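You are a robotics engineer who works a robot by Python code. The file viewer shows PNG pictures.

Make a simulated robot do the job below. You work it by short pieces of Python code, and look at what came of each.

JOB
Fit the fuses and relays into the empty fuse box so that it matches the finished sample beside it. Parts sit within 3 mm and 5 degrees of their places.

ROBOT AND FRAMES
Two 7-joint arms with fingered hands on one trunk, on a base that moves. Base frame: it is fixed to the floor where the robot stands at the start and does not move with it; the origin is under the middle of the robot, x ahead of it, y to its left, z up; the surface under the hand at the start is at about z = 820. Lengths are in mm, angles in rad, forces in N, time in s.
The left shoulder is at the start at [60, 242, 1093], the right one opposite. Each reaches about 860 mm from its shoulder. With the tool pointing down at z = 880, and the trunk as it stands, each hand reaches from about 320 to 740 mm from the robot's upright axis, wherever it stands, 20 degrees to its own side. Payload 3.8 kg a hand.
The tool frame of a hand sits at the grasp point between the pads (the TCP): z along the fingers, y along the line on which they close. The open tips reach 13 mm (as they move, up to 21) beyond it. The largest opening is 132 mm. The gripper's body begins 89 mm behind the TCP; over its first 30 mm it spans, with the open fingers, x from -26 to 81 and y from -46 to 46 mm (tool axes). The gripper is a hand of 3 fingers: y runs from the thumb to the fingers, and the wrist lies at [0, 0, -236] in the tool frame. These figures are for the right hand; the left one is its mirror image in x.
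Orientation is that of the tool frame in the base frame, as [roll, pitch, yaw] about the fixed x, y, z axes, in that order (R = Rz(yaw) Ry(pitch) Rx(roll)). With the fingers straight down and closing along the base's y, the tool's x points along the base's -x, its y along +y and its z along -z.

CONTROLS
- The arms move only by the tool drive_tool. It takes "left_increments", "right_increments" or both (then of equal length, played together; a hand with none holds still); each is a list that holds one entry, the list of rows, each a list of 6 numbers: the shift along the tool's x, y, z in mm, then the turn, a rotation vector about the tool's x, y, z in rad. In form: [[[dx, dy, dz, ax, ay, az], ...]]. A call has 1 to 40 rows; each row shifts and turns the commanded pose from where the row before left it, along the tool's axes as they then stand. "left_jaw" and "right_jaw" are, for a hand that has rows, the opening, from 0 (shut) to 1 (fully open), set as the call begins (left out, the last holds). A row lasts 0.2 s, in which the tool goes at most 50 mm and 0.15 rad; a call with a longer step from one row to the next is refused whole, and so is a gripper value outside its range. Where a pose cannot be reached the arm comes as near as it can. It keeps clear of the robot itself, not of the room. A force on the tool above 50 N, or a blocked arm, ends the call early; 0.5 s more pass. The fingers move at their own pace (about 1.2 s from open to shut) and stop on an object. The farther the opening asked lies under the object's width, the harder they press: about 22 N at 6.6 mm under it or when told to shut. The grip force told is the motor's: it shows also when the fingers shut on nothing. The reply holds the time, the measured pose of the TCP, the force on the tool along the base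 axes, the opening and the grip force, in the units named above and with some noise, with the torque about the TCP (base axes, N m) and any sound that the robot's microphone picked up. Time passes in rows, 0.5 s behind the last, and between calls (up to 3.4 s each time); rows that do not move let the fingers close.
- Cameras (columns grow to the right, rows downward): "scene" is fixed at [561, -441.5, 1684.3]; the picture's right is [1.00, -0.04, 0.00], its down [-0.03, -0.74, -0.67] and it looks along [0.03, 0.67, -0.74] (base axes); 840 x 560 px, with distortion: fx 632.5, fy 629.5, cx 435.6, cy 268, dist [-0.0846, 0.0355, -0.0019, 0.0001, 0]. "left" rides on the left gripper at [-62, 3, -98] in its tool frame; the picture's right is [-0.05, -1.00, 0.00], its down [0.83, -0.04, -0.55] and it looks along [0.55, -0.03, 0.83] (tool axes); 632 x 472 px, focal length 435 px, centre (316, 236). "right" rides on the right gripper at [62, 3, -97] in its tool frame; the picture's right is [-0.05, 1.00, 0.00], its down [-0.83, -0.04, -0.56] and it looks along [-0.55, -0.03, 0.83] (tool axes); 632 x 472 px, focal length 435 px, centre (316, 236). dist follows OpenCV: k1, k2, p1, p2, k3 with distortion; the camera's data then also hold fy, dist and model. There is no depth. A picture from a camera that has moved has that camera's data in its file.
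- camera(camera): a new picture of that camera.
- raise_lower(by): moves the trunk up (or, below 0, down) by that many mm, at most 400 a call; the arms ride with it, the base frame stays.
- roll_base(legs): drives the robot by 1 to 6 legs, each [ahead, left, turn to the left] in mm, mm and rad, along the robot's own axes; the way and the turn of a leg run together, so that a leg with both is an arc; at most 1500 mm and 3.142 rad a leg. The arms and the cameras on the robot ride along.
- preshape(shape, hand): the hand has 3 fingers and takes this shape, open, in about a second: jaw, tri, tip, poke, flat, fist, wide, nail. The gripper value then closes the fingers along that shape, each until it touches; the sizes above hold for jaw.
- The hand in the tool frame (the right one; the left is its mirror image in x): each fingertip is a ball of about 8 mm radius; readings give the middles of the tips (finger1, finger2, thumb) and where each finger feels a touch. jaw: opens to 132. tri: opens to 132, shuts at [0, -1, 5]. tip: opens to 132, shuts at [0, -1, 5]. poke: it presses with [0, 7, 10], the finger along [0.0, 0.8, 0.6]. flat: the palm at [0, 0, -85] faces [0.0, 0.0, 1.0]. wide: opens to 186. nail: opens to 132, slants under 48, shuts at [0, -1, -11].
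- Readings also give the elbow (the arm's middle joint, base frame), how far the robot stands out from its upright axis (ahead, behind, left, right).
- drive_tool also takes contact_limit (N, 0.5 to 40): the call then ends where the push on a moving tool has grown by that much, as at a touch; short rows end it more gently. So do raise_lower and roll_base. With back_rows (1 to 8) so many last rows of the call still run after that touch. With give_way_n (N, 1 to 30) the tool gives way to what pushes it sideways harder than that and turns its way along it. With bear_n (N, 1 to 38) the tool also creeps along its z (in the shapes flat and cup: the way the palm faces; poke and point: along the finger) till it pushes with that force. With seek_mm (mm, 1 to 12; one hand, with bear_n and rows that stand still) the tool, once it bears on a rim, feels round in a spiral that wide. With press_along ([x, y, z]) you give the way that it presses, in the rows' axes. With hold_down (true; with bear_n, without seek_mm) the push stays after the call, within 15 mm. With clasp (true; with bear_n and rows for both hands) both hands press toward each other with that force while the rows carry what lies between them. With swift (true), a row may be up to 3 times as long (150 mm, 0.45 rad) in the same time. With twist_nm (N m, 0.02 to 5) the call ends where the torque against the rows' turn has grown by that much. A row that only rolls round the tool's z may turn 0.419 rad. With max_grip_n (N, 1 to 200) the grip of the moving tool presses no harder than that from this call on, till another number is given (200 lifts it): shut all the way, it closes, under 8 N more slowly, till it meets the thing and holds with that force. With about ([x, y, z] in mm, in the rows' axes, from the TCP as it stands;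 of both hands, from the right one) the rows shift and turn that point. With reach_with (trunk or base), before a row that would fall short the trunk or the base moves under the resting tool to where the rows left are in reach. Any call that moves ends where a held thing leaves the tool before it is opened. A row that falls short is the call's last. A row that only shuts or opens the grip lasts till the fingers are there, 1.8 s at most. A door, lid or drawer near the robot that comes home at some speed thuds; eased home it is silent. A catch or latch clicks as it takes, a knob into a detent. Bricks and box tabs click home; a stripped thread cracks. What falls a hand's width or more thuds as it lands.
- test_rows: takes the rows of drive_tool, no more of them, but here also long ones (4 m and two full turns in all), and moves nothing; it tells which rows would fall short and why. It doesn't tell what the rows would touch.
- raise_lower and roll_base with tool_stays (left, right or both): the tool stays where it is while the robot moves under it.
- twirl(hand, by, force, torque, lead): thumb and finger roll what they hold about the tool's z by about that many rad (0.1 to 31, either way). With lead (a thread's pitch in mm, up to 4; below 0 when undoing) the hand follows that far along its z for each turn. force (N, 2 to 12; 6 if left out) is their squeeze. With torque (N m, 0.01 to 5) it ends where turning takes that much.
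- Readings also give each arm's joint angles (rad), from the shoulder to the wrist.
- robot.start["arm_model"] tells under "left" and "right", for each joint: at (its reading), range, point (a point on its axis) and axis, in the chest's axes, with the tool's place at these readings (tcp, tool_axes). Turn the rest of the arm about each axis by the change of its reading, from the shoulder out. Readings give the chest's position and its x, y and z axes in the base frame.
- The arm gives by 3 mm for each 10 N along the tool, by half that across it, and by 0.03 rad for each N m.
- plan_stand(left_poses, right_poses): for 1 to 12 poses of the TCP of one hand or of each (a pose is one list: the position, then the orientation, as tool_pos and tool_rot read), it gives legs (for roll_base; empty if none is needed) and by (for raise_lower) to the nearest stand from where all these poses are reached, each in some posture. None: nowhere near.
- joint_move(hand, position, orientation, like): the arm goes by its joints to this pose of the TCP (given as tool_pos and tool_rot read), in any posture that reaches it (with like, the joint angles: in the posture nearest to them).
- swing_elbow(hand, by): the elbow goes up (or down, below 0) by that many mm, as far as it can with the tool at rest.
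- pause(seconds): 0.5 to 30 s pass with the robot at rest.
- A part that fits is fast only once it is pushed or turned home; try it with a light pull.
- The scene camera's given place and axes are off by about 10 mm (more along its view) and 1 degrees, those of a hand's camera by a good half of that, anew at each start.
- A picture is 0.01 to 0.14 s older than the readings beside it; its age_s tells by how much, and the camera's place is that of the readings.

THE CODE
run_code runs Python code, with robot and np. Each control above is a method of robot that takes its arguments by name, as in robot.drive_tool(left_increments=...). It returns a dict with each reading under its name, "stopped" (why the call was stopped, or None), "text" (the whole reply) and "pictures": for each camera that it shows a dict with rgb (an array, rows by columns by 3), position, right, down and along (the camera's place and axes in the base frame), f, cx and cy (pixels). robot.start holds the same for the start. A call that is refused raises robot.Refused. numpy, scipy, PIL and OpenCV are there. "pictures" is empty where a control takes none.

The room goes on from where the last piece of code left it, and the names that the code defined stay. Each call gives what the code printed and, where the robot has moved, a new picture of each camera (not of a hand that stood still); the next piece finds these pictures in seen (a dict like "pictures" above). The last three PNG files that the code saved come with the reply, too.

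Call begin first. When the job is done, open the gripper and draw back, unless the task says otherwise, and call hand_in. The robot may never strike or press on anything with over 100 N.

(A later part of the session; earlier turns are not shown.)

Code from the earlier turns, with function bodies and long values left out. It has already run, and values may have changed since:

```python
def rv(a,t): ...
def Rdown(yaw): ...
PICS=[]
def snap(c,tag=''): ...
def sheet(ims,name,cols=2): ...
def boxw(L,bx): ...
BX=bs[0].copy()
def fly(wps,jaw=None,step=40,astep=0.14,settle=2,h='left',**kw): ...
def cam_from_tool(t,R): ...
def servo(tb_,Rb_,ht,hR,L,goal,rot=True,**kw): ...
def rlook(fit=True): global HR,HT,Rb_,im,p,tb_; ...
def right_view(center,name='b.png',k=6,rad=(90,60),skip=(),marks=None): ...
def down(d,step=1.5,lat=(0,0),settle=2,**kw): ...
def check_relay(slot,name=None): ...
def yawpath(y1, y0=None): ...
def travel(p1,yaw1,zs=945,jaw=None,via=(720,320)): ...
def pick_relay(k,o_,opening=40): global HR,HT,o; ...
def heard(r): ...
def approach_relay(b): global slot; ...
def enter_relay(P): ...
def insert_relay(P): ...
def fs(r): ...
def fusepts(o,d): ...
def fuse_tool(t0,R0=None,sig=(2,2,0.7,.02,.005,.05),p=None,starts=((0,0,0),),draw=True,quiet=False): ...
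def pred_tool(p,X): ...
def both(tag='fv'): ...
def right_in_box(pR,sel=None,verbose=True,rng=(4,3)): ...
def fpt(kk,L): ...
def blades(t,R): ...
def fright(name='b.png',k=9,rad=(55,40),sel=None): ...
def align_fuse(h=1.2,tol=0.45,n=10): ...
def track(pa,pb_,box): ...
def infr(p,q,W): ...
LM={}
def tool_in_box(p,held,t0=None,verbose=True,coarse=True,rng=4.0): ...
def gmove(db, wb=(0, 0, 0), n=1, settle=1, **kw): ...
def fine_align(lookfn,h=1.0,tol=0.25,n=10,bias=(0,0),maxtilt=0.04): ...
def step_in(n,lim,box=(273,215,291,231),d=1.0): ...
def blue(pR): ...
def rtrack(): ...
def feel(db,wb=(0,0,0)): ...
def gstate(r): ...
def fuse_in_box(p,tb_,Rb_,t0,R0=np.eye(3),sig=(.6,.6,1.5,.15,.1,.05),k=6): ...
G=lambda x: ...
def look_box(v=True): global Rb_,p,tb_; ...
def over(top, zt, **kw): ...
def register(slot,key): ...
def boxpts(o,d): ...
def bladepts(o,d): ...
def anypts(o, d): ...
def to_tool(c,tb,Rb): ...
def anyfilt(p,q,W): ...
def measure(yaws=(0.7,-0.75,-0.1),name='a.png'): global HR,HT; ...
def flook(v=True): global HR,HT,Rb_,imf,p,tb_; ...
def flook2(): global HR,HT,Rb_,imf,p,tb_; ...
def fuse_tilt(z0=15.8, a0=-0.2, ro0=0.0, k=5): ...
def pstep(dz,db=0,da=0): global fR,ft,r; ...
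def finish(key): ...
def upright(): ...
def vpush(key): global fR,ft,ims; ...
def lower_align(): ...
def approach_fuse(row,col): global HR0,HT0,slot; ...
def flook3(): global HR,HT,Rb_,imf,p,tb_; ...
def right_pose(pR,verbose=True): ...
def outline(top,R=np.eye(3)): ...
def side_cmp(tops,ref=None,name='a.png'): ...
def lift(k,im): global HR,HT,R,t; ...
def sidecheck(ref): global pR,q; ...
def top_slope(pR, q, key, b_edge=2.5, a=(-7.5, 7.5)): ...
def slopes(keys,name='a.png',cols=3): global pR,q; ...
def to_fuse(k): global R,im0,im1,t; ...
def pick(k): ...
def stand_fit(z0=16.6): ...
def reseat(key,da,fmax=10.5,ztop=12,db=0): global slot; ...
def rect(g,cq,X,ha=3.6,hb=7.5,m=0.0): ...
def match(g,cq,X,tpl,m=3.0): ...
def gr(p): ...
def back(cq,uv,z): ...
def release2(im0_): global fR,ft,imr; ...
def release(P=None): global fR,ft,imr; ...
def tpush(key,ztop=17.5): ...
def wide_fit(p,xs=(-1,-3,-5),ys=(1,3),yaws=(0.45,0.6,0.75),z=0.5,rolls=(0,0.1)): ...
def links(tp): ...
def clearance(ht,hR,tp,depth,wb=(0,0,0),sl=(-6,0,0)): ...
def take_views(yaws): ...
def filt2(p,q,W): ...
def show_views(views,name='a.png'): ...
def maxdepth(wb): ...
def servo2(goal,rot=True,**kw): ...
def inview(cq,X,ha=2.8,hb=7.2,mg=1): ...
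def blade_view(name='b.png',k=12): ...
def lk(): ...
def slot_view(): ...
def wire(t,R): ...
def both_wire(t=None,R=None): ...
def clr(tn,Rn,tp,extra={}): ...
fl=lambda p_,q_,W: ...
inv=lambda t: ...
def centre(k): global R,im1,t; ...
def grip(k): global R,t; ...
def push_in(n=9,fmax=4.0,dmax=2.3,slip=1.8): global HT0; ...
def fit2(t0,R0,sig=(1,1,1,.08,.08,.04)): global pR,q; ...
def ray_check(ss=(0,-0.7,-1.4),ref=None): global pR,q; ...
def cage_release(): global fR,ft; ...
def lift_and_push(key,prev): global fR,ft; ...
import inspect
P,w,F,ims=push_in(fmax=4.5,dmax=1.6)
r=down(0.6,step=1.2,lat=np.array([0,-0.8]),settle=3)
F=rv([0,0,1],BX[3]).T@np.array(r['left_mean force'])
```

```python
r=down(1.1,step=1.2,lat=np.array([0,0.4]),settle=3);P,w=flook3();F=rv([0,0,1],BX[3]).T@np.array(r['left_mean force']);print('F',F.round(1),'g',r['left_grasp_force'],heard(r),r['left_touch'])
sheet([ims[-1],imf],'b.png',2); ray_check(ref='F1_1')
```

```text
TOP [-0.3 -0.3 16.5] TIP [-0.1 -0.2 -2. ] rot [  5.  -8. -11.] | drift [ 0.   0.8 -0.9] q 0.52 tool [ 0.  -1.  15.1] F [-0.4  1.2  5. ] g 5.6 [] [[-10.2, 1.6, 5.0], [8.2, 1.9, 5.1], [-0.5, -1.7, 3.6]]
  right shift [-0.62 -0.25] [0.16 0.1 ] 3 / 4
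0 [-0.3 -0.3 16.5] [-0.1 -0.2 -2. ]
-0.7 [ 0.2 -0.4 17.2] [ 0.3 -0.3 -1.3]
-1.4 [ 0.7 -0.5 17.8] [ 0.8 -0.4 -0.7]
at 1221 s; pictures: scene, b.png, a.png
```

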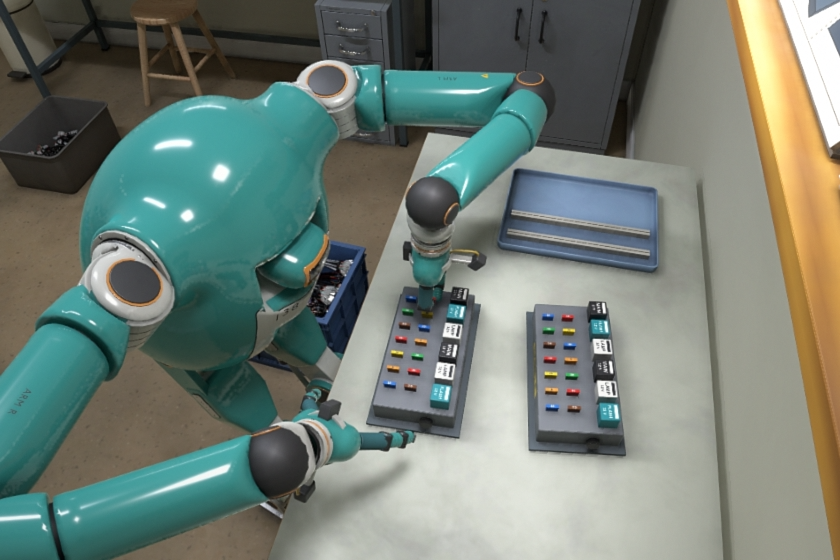

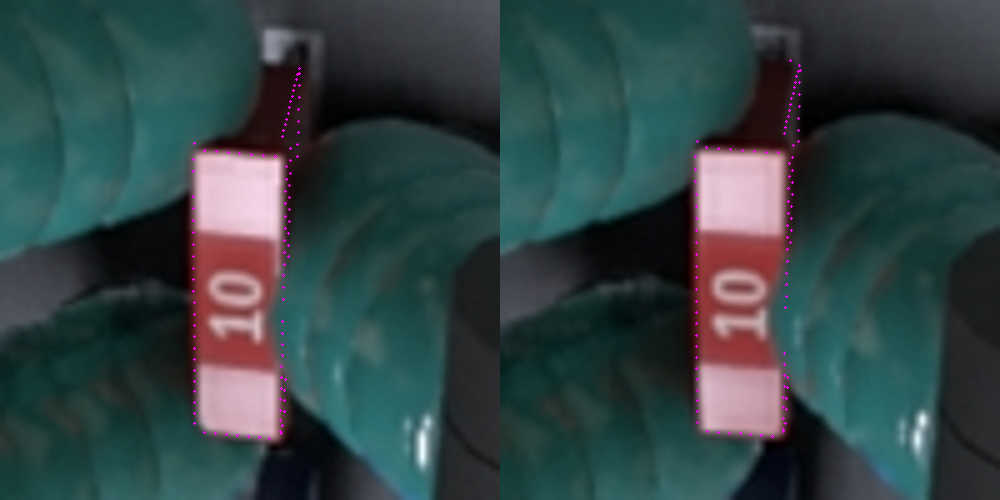

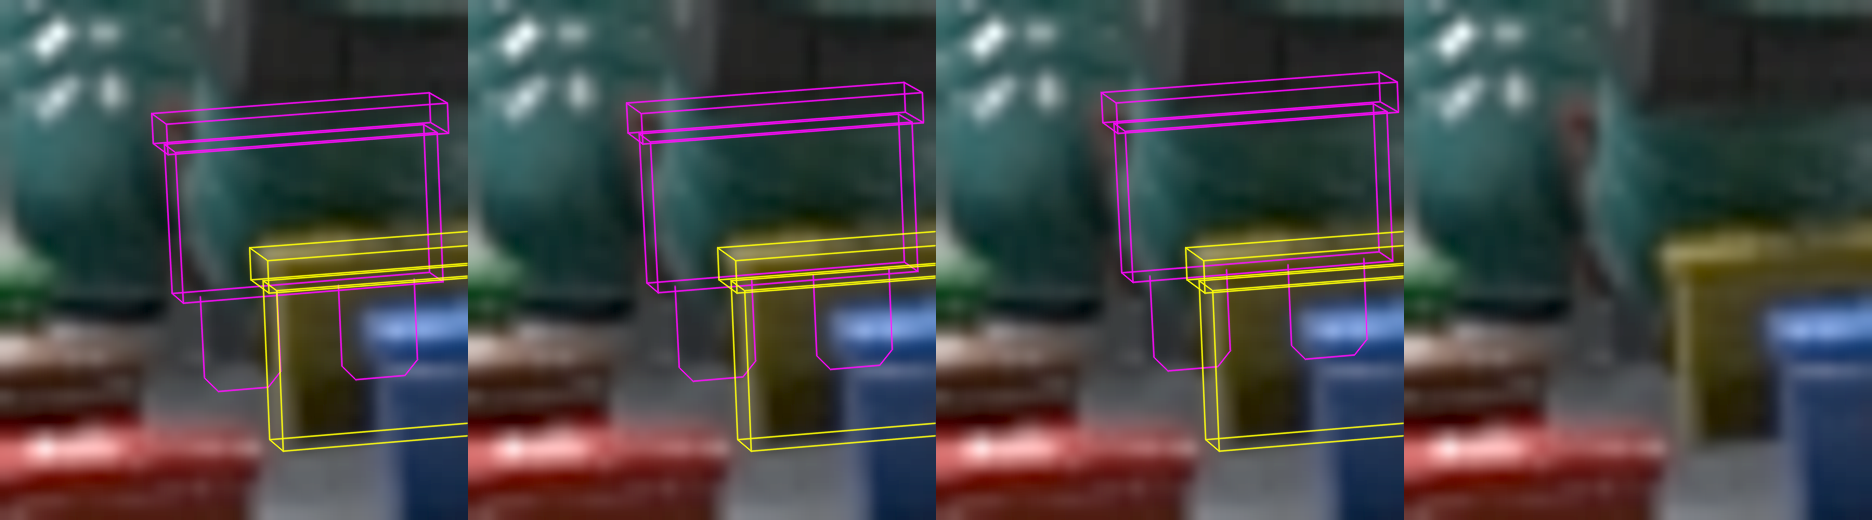

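```python
r=down(0.0,step=1.2,lat=np.array([0,0.5]),settle=1)
cage_release()
```

```text
t 1223.5 pos [570.6, 205.8, 882.1] F [-0.09, 0.25, 0.46] T [0.02, 0.03, -0.02] w 7.9 g 0.1  []
[None, None, [-0.2, -24.4, 3.0]]
  tool in box [-6.24 83.18 15.06] vs read [-0.25 -0.33 -0.05] drot [ 0.6  5.3 -0.7] slots 0 / 1 text 2 edges 211 0.29
  stands: top [ 0.05  0.03 15.51] tip [-0.31  0.08 -2.98] rot [  2.  19. -11.] q 0.61 149
  right shift [ 0.   -0.38] [0.1  0.06] 3 / 4
  two views: top [ 0.56 -0.09 16.33] tip [ 0.22 -0.   -2.17] rot [  5.  18. -15.] q 0.5 205
  right shift [ 0.   -0.38] [0.1  0.06] 3 / 4
at 1224 s; pictures: scene, left, a.png
```

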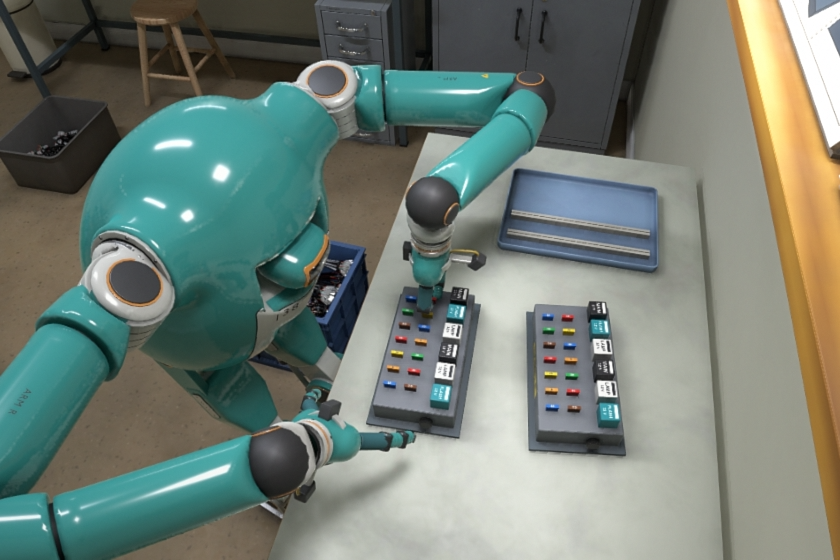

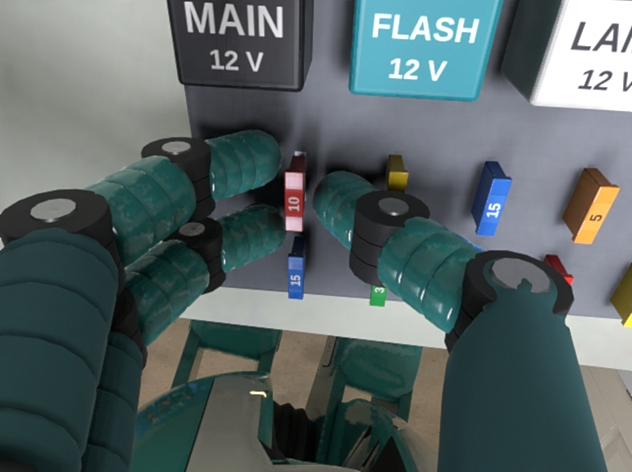

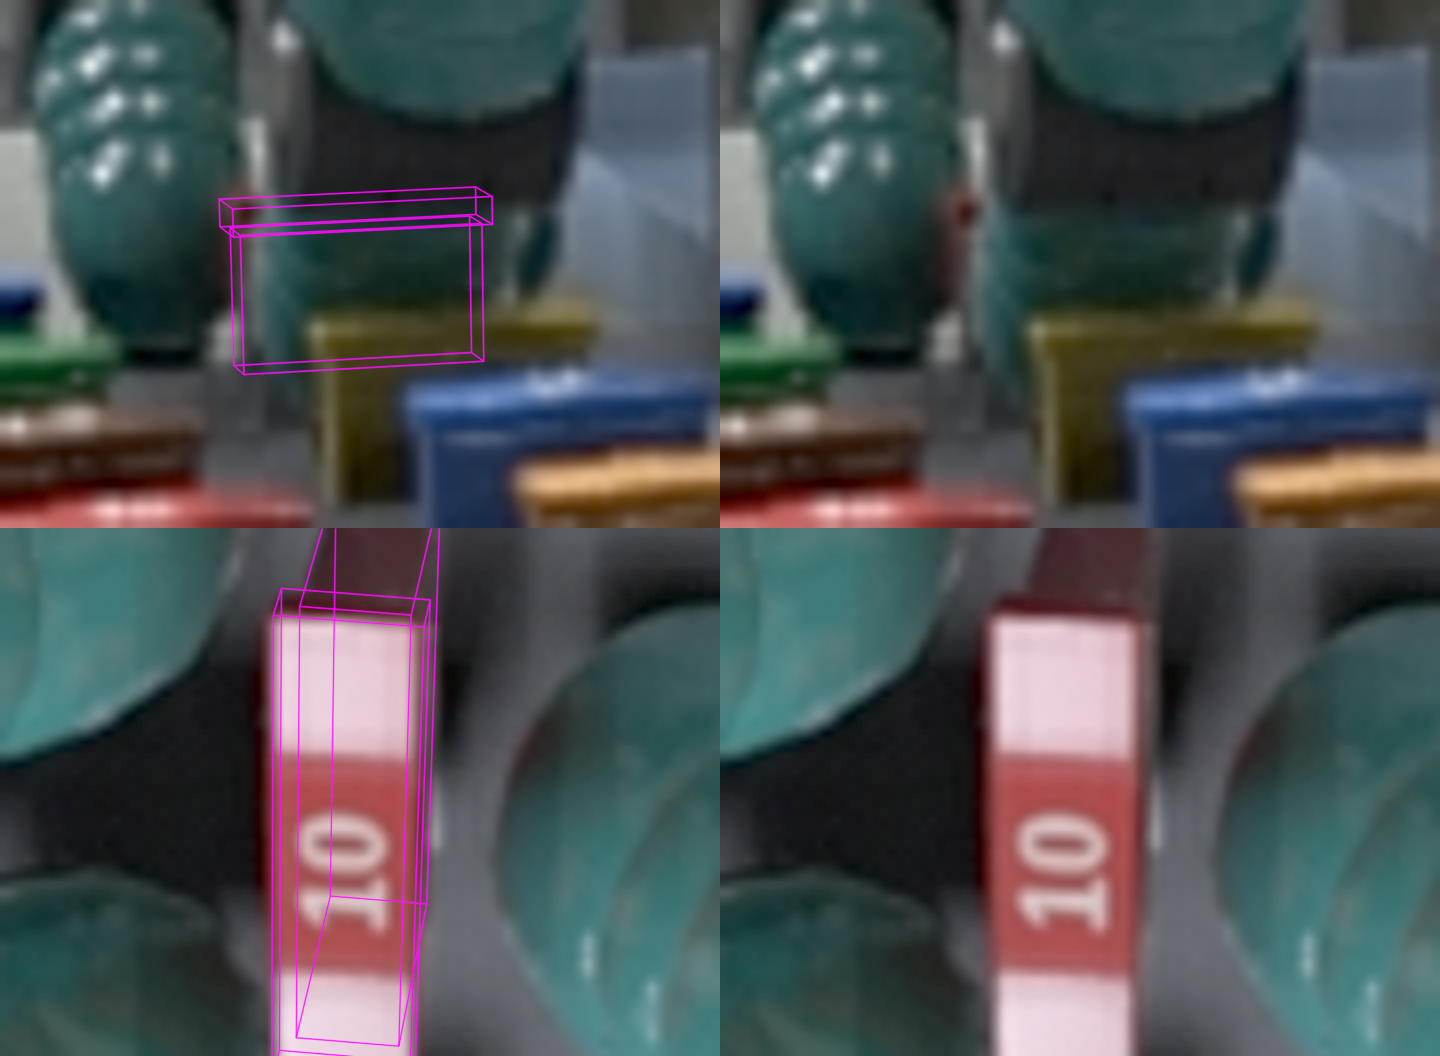

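```python
lift_and_push('F1_0','F1_1')
```

```text
tool in box [-7.88 83.76 40.61] vs read [-0.09 -0.85  0.23] drot [-1.6  2.1 -2.4] slots 0 / 2 text 3 edges 305 0.24
  right shift [0.25 0.12] [0.16 0.06] 3 / 4
  two views: top [ 0.64 -0.09 16.28] tip [ 0.2  -0.04 -2.21] rot [ 3. 24.  7.] q 0.53 234
  tips [[-12.5, 12.6, 6.1], [12.2, 12.5, 6.3], [-0.1, -13.5, 4.2]]
  start offset [ 0.19 -0.6   0.8 ]
  F [-0.3  0.  -0.3] tool [ 1.1 15.1 31.5] thumb y -13.5 off 0.5 None []
  F [0.5 0.2 1. ] tool [ 1.2 15.1 30.8] thumb y -13.5 off 0.5 [None, None, [5.4, -14.9, 14.0]] []
  F [-0.3  0.1  2.6] tool [ 0.8 15.1 30.8] thumb y -12.3 off 0.7 [None, None, [5.0, -14.0, 15.3]] []
  F [-0.9 -0.1  4.6] tool [ 0.7 14.9 30.2] thumb y -12.3 off 0.8 [None, None, [1.9, -12.6, 13.9]] []
  F [-0.6  0.1  6. ] tool [ 0.7 13.6 30.2] thumb y -13.9 off -0.6 [None, None, [-0.2, -15.8, 13.9]] []
  F [-0.1 -0.2  7.4] tool [ 0.5 14.2 29.4] thumb y -12.3 off 0.3 [None, None, [-0.2, -14.5, 13.8]] []
  F [-0.4  0.2  8.4] tool [ 0.4 14.2 28.9] thumb y -12.7 off 0.2 [None, None, [1.6, -15.1, 14.6]] []
  F [-0.1  0.3  7.6] tool [ 0.5 14.  27.8] thumb y -12.7 off -0.1 [None, None, [0.8, -14.4, 14.9]] []
  F [-0.1  0.5  6.7] tool [ 0.5 14.6 26.4] thumb y -12.7 off 0.8 [None, None, [0.6, -14.8, 15.4]] ['heard: snap']
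  F [-0.3  0.8  7.6] tool [ 0.5 14.1 25.5] thumb y -12.7 off 0.2 [None, None, [1.7, -14.8, 15.0]] []
  F [-0.2  0.1 11.4] tool [ 0.4 13.3 25.4] thumb y -12.1 off -0.4 [None, None, [1.9, -13.7, 14.1]] []
  tool in box [-5.13 84.91 46.92] vs read [-0.15 -0.67  0.46] drot [-2.8  0.3 -1.9] slots 0 / 2 text 3 edges 324 0.23
  fuse top - slot [-0.17 -0.12 11.33] rot [ -6. -10.   9.] q 0.84 96 sd [0.22 0.05 0.54]
  right shift [-0.12 -0.25] [0.1  0.06] 3 / 4
at 1245 s; pictures: scene, left, b.png, c.png
```

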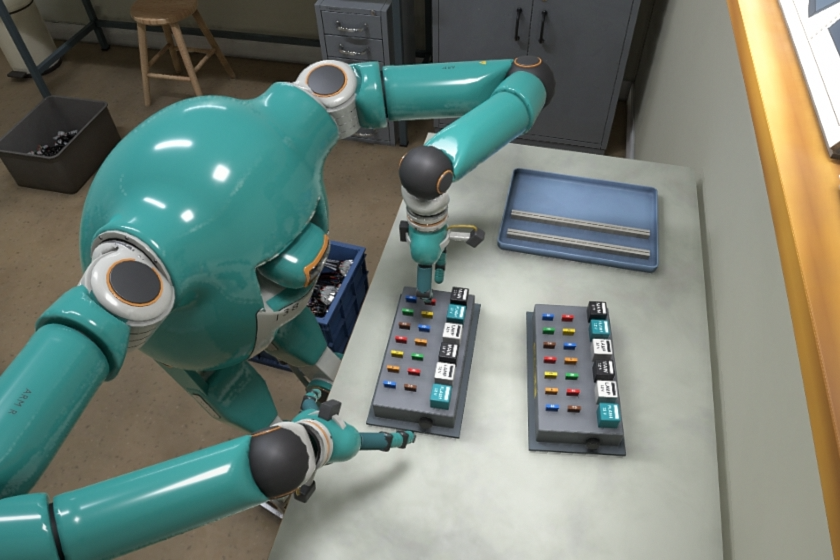

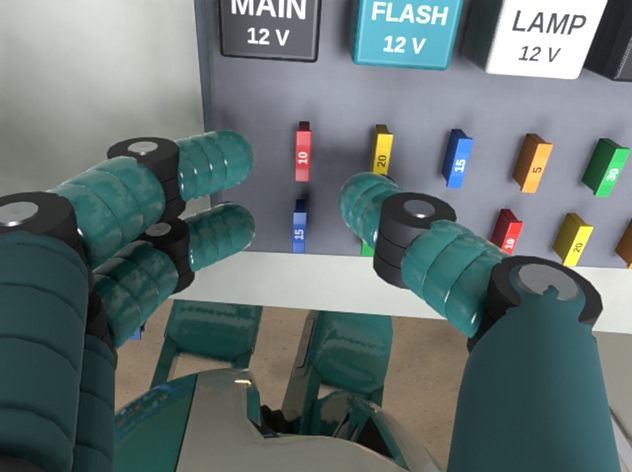

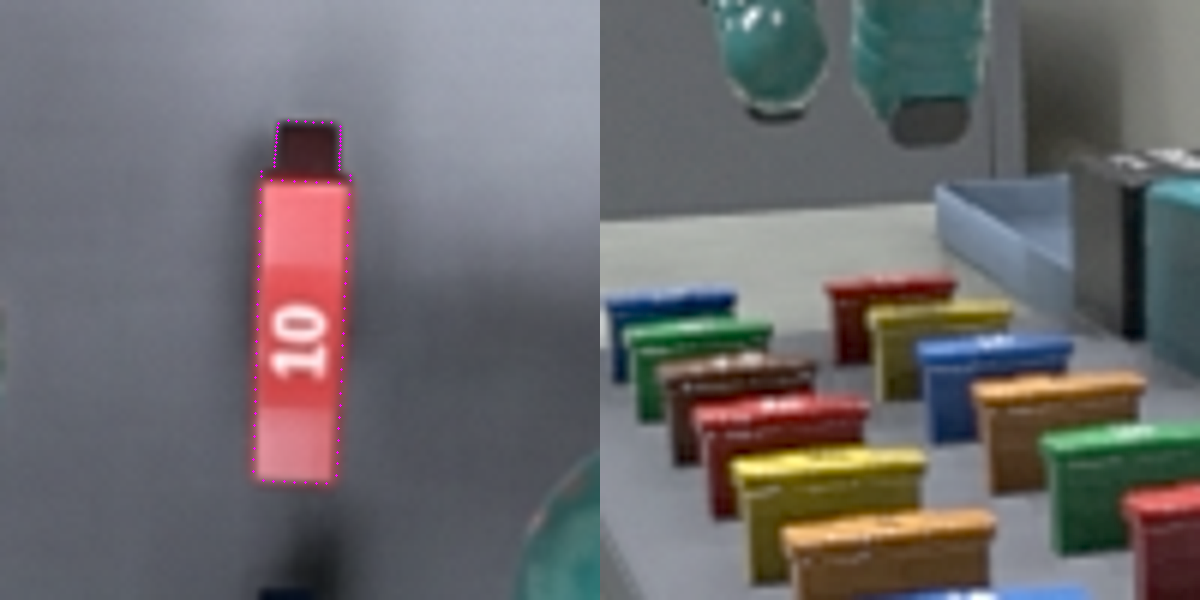

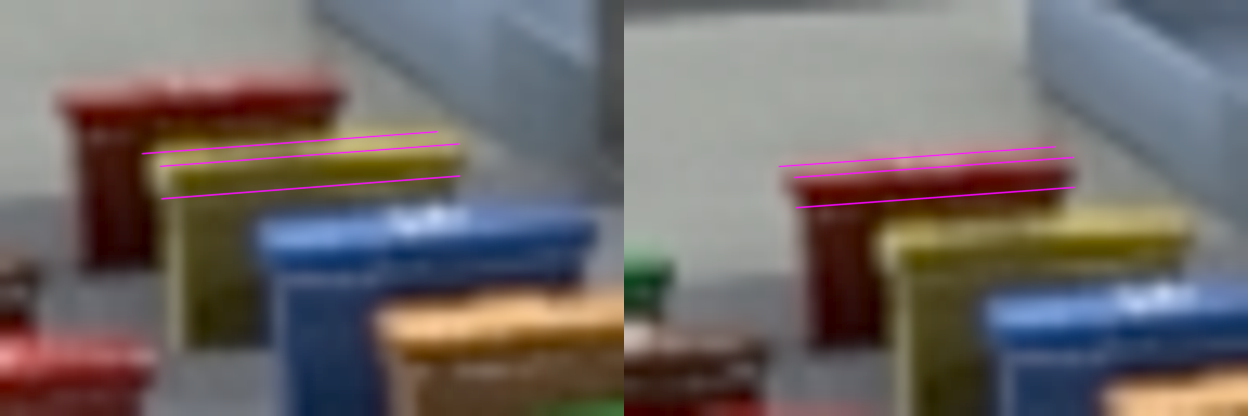

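```python
slopes([f'F0_{j}' for j in range(7)],name='a.png',cols=3)
slopes([f'F1_{j}' for j in range(7)],name='b.png',cols=3)
print({k:np.round(v[0],1) for k,v in LM.items()})
```

```text
right shift [-0.12 -0.25] [0.1  0.06] 3 / 4
  right shift [-0.12 -0.25] [0.1  0.06] 3 / 4
{'F0_6': array([-38. , -84. ,  11.7]), 'F0_5': array([-38. , -56. ,  11.7]), 'F0_4': array([-38. , -28. ,  11.7]), 'F0_3': array([-38. ,   0. ,  11.7]), 'F0_2': array([-38. ,  28. ,  11.7]), 'F0_1': array([-38. ,  56. ,  11.7]), 'F0_0': array([-38. ,  84. ,  11.7]), 'F1_6': array([ -6. , -84. ,  11.7]), 'F1_5': array([ -6. , -56. ,  11.7]), 'F1_4': array([ -6. , -28. ,  11.7]), 'F1_3': array([-6. ,  0. , 11.7]), 'F1_2': array([-6. , 28. , 11.7]), 'F1_1': array([-6. , 56. , 11.7]), 'F1_0': array([-6. , 84. , 11.7])}
at 1245 s; pictures: a.png, b.png
```

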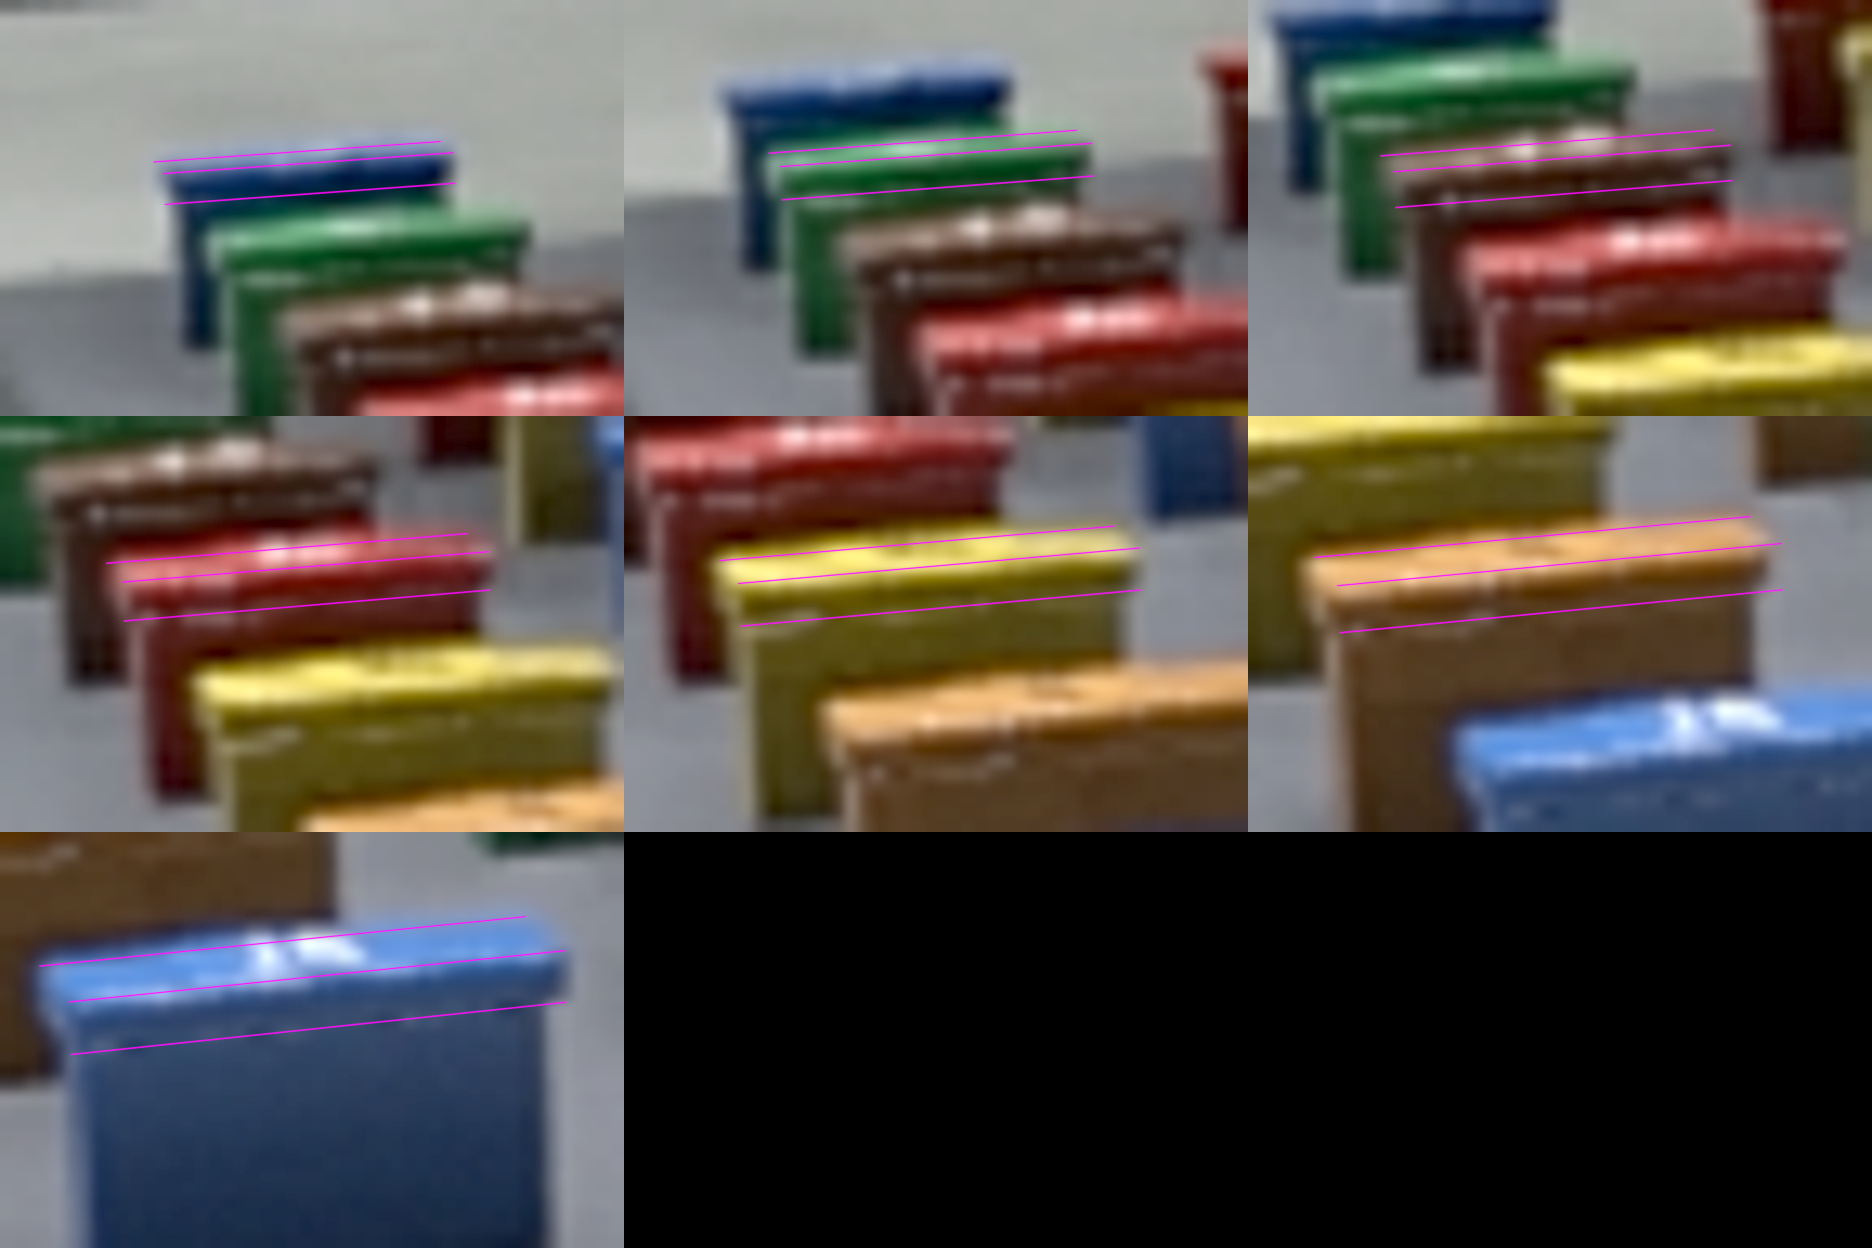

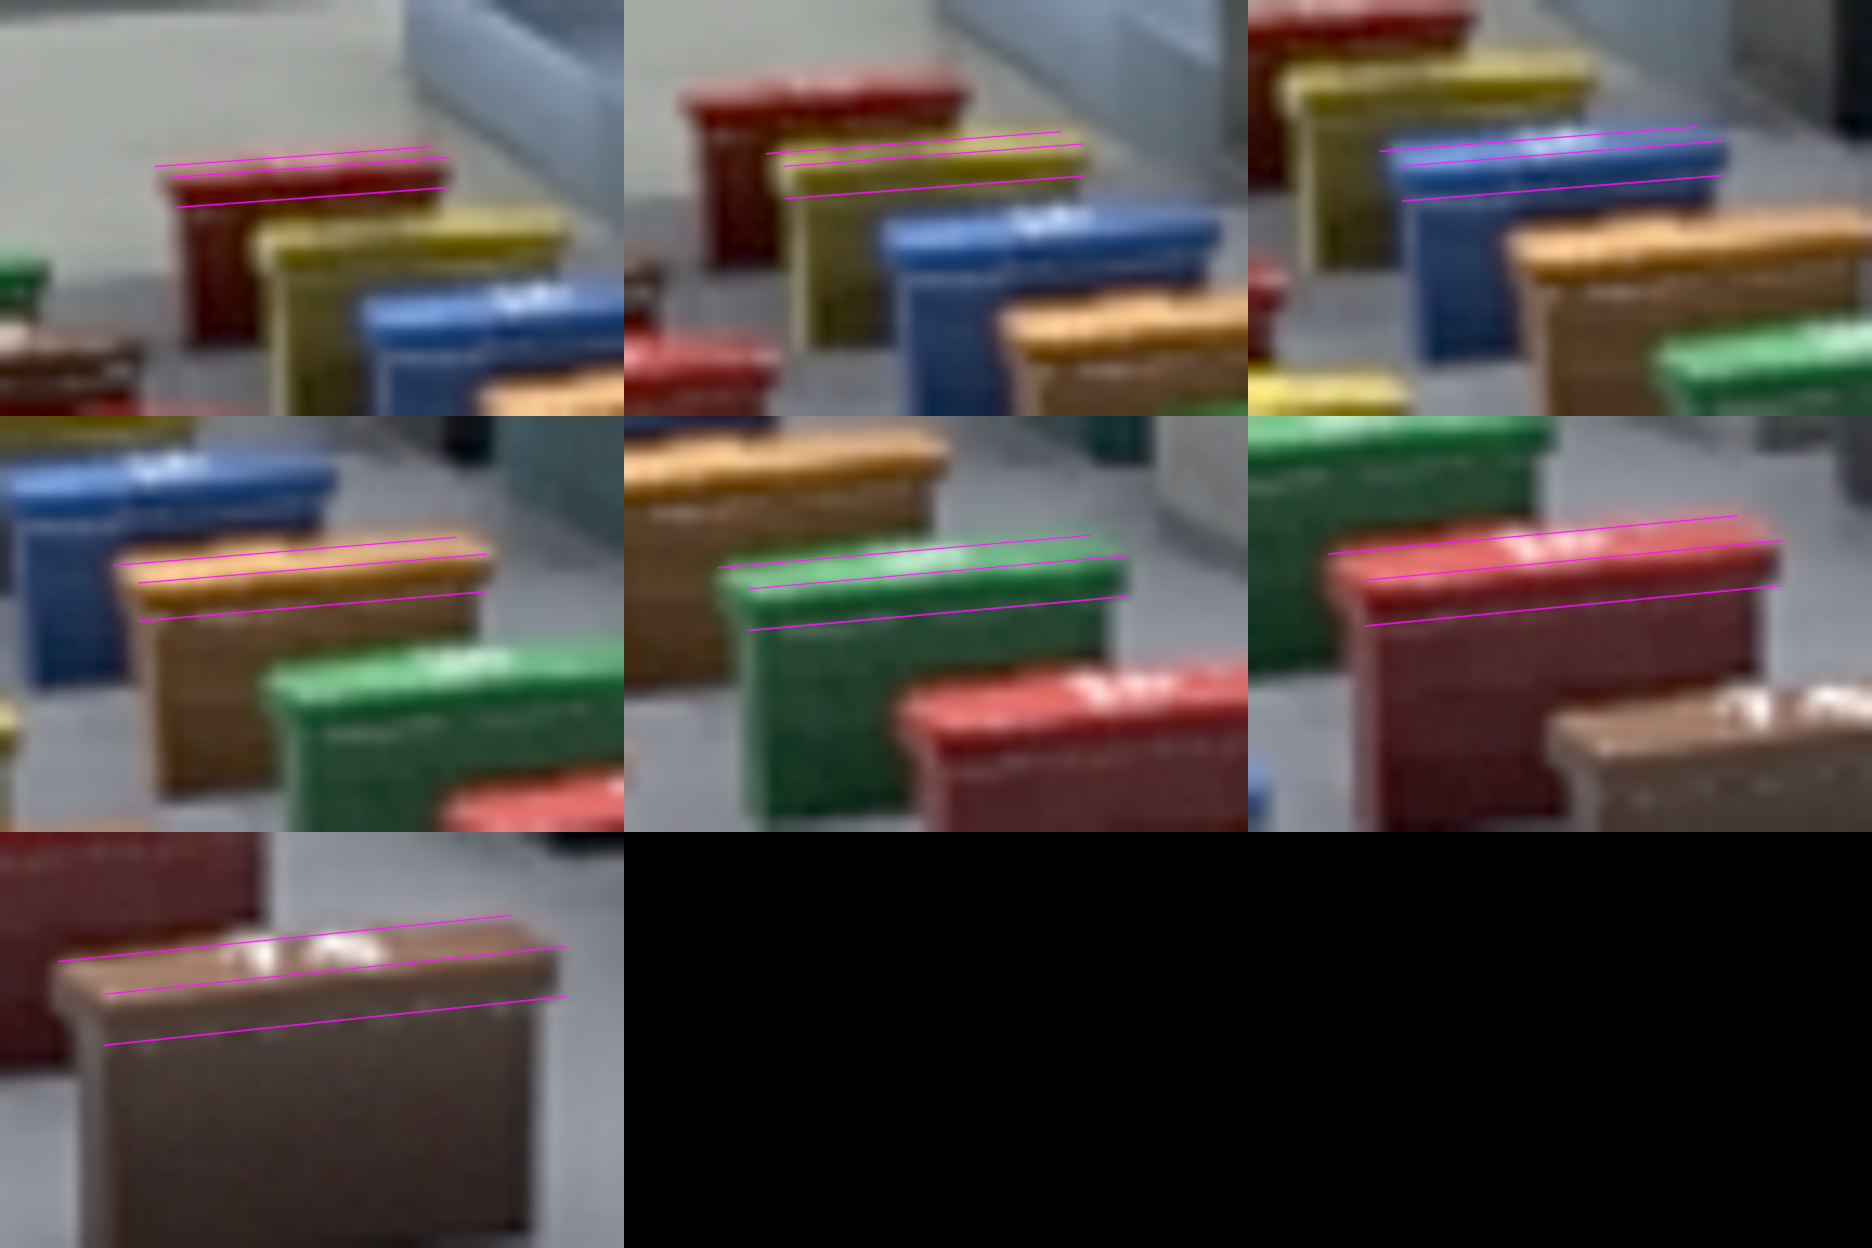

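```python
r=down(-50,step=15,settle=1)
r=fly([(boxw(np.array([55,10,120.]),BX)[0],Rdown(np.pi+BX[3]))],jaw=1.0,max_grip_n=200,settle=4)
fs(r)
pf=snap('left','final')
from PIL import Image
Image.fromarray(pf['rgb'][::1,::1]).resize((1580,1180),Image.BICUBIC).save('a.png')
print([(p_['id'],p_['cam'],p_['tag'],np.round(p_['tp'])) for p_ in PICS[:40] if p_['cam']!='scene'])
```

```text
t 1247.2 pos [616.9, 120.9, 986.2] F [-0.2, -0.49, -0.13] T [0.0, -0.01, -0.02] w 131.3 g 0.0  []
[(0, 'right', 'start', array([ 614.,   58., 1040.])), (1, 'left', 'start', array([ 648.,  439., 1123.])), (2, 'right', 'sample', array([700.,  96., 960.])), (3, 'right', 'box', array([530.,  48., 959.])), (4, 'right', 'box', array([516.,  -3., 970.])), (5, 'right', 'box', array([562., -42., 970.])), (6, 'right', 'box', array([547.,  83., 979.])), (7, 'right', 'shelf', array([ 582., -181., 1079.])), (8, 'left', 'boxL', array([642.,  14., 958.])), (9, 'left', 'boxL', array([606.,  24., 914.])), (10, 'left', 'boxL', array([626.,  57., 941.])), (11, 'left', 'boxL', array([592.,  75., 933.])), (12, 'left', 'boxL', array([582.,  88., 996.])), (13, 'left', 'boxL', array([607., -17., 941.])), (14, 'left', 'boxL', array([569., -21., 934.])), (15, 'left', 'boxL', array([571., -63., 961.])), (16, 'left', 'boxL', array([641.,  25., 926.])), (17, 'left', 'boxL', array([ 644.,    1., 1024.])), (18, 'left', 'fingers', array([ 644.,    1., 1023.])), (19, 'left', '', array([609., 114., 935.])), (20, 'left', '', array([609., 114., 935.])), (21, 'left', '', array([609., 114., 935.])), (22, 'left', '', array([607., 113., 935.])), (23, 'left', '', array([607., 115., 935.])), (24, 'left', '', array([607., 115., 936.])), (25, 'left', '', array([607., 115., 935.])), (26, 'left', '', array([609., 115., 934.])), (27, 'left',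 '', array([608., 115., 934.])), (28, 'left', '', array([608., 114., 935.])), (29, 'left', '', array([608., 114., 935.])), (30, 'left', '', array([608., 114., 935.])), (31, 'left', '', array([607., 115., 936.])), (32, 'left', '', array([607., 115., 936.])), (33, 'left', '', array([607., 115., 936.])), (34, 'left', '', array([608., 115., 937.])), (35, 'left', '', array([608., 115., 937.])), (36, 'left', '', array([608., 115., 937.])), (37, 'left', '', array([608., 115., 937.])), (38, 'left', '', array([608., 115., 937.])), (39, 'left', '', array([608., 115., 937.]))]
at 1247 s; pictures: scene, left, a.png
```

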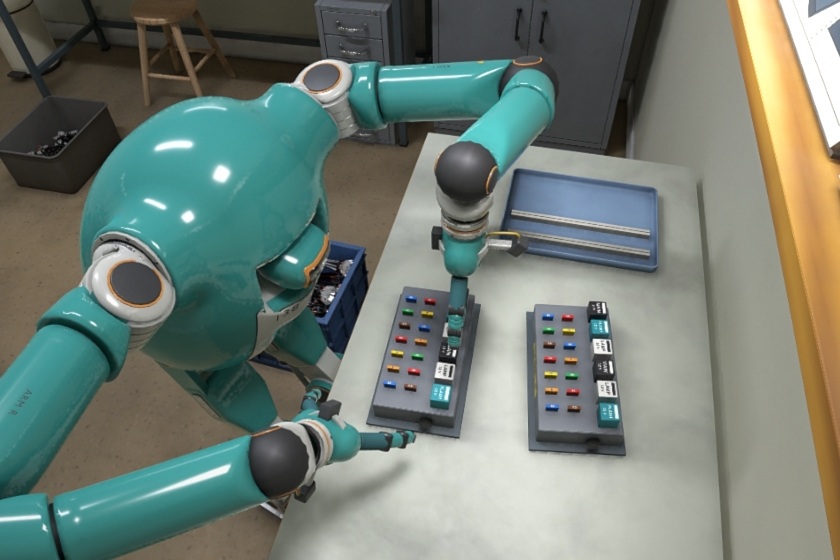

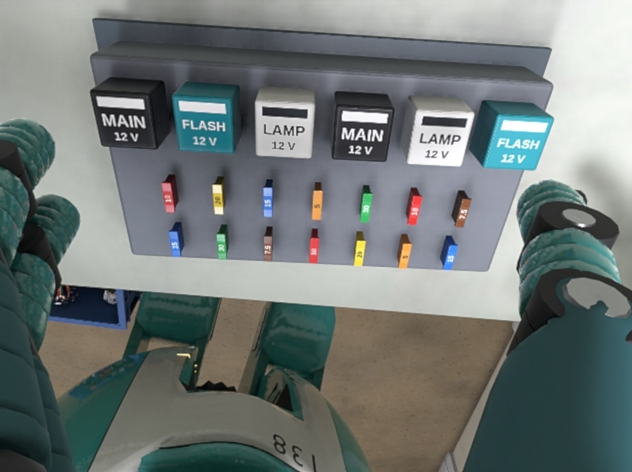

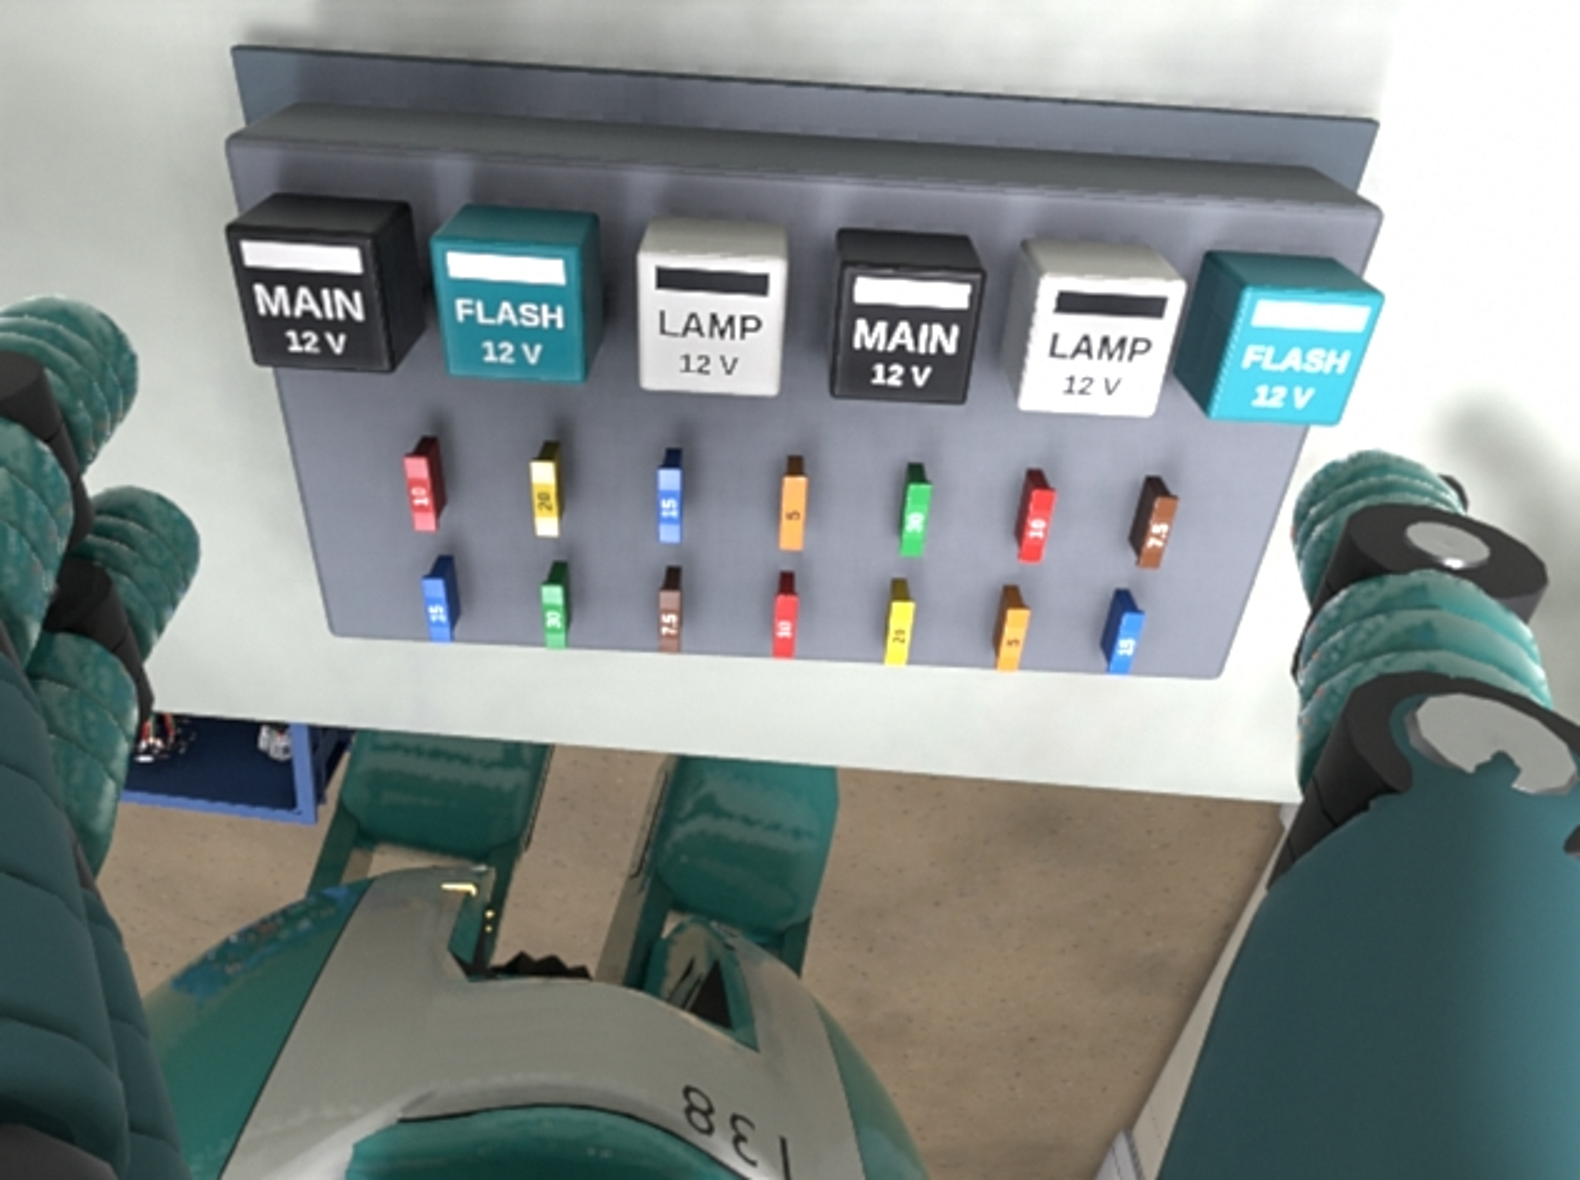

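```python
Image.fromarray(PICS[2]['rgb']).resize((1580,1180),Image.BICUBIC).save('a.png')
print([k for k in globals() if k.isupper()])
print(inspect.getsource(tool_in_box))
```

```text
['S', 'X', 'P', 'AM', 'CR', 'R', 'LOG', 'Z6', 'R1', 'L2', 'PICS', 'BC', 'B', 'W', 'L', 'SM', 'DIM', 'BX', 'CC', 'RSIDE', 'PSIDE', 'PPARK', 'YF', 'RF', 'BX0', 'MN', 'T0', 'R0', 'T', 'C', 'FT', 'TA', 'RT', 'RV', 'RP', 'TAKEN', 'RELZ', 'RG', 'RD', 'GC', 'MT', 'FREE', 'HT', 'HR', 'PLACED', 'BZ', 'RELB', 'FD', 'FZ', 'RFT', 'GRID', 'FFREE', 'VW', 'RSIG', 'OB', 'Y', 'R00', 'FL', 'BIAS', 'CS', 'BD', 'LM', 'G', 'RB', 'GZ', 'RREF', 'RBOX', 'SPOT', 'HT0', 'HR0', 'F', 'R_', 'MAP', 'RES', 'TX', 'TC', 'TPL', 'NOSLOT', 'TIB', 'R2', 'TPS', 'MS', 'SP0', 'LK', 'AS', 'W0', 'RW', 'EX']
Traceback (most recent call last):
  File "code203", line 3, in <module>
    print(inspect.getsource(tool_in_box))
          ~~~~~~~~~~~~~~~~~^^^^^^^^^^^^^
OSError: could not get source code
at 1247 s; pictures: a.png
```

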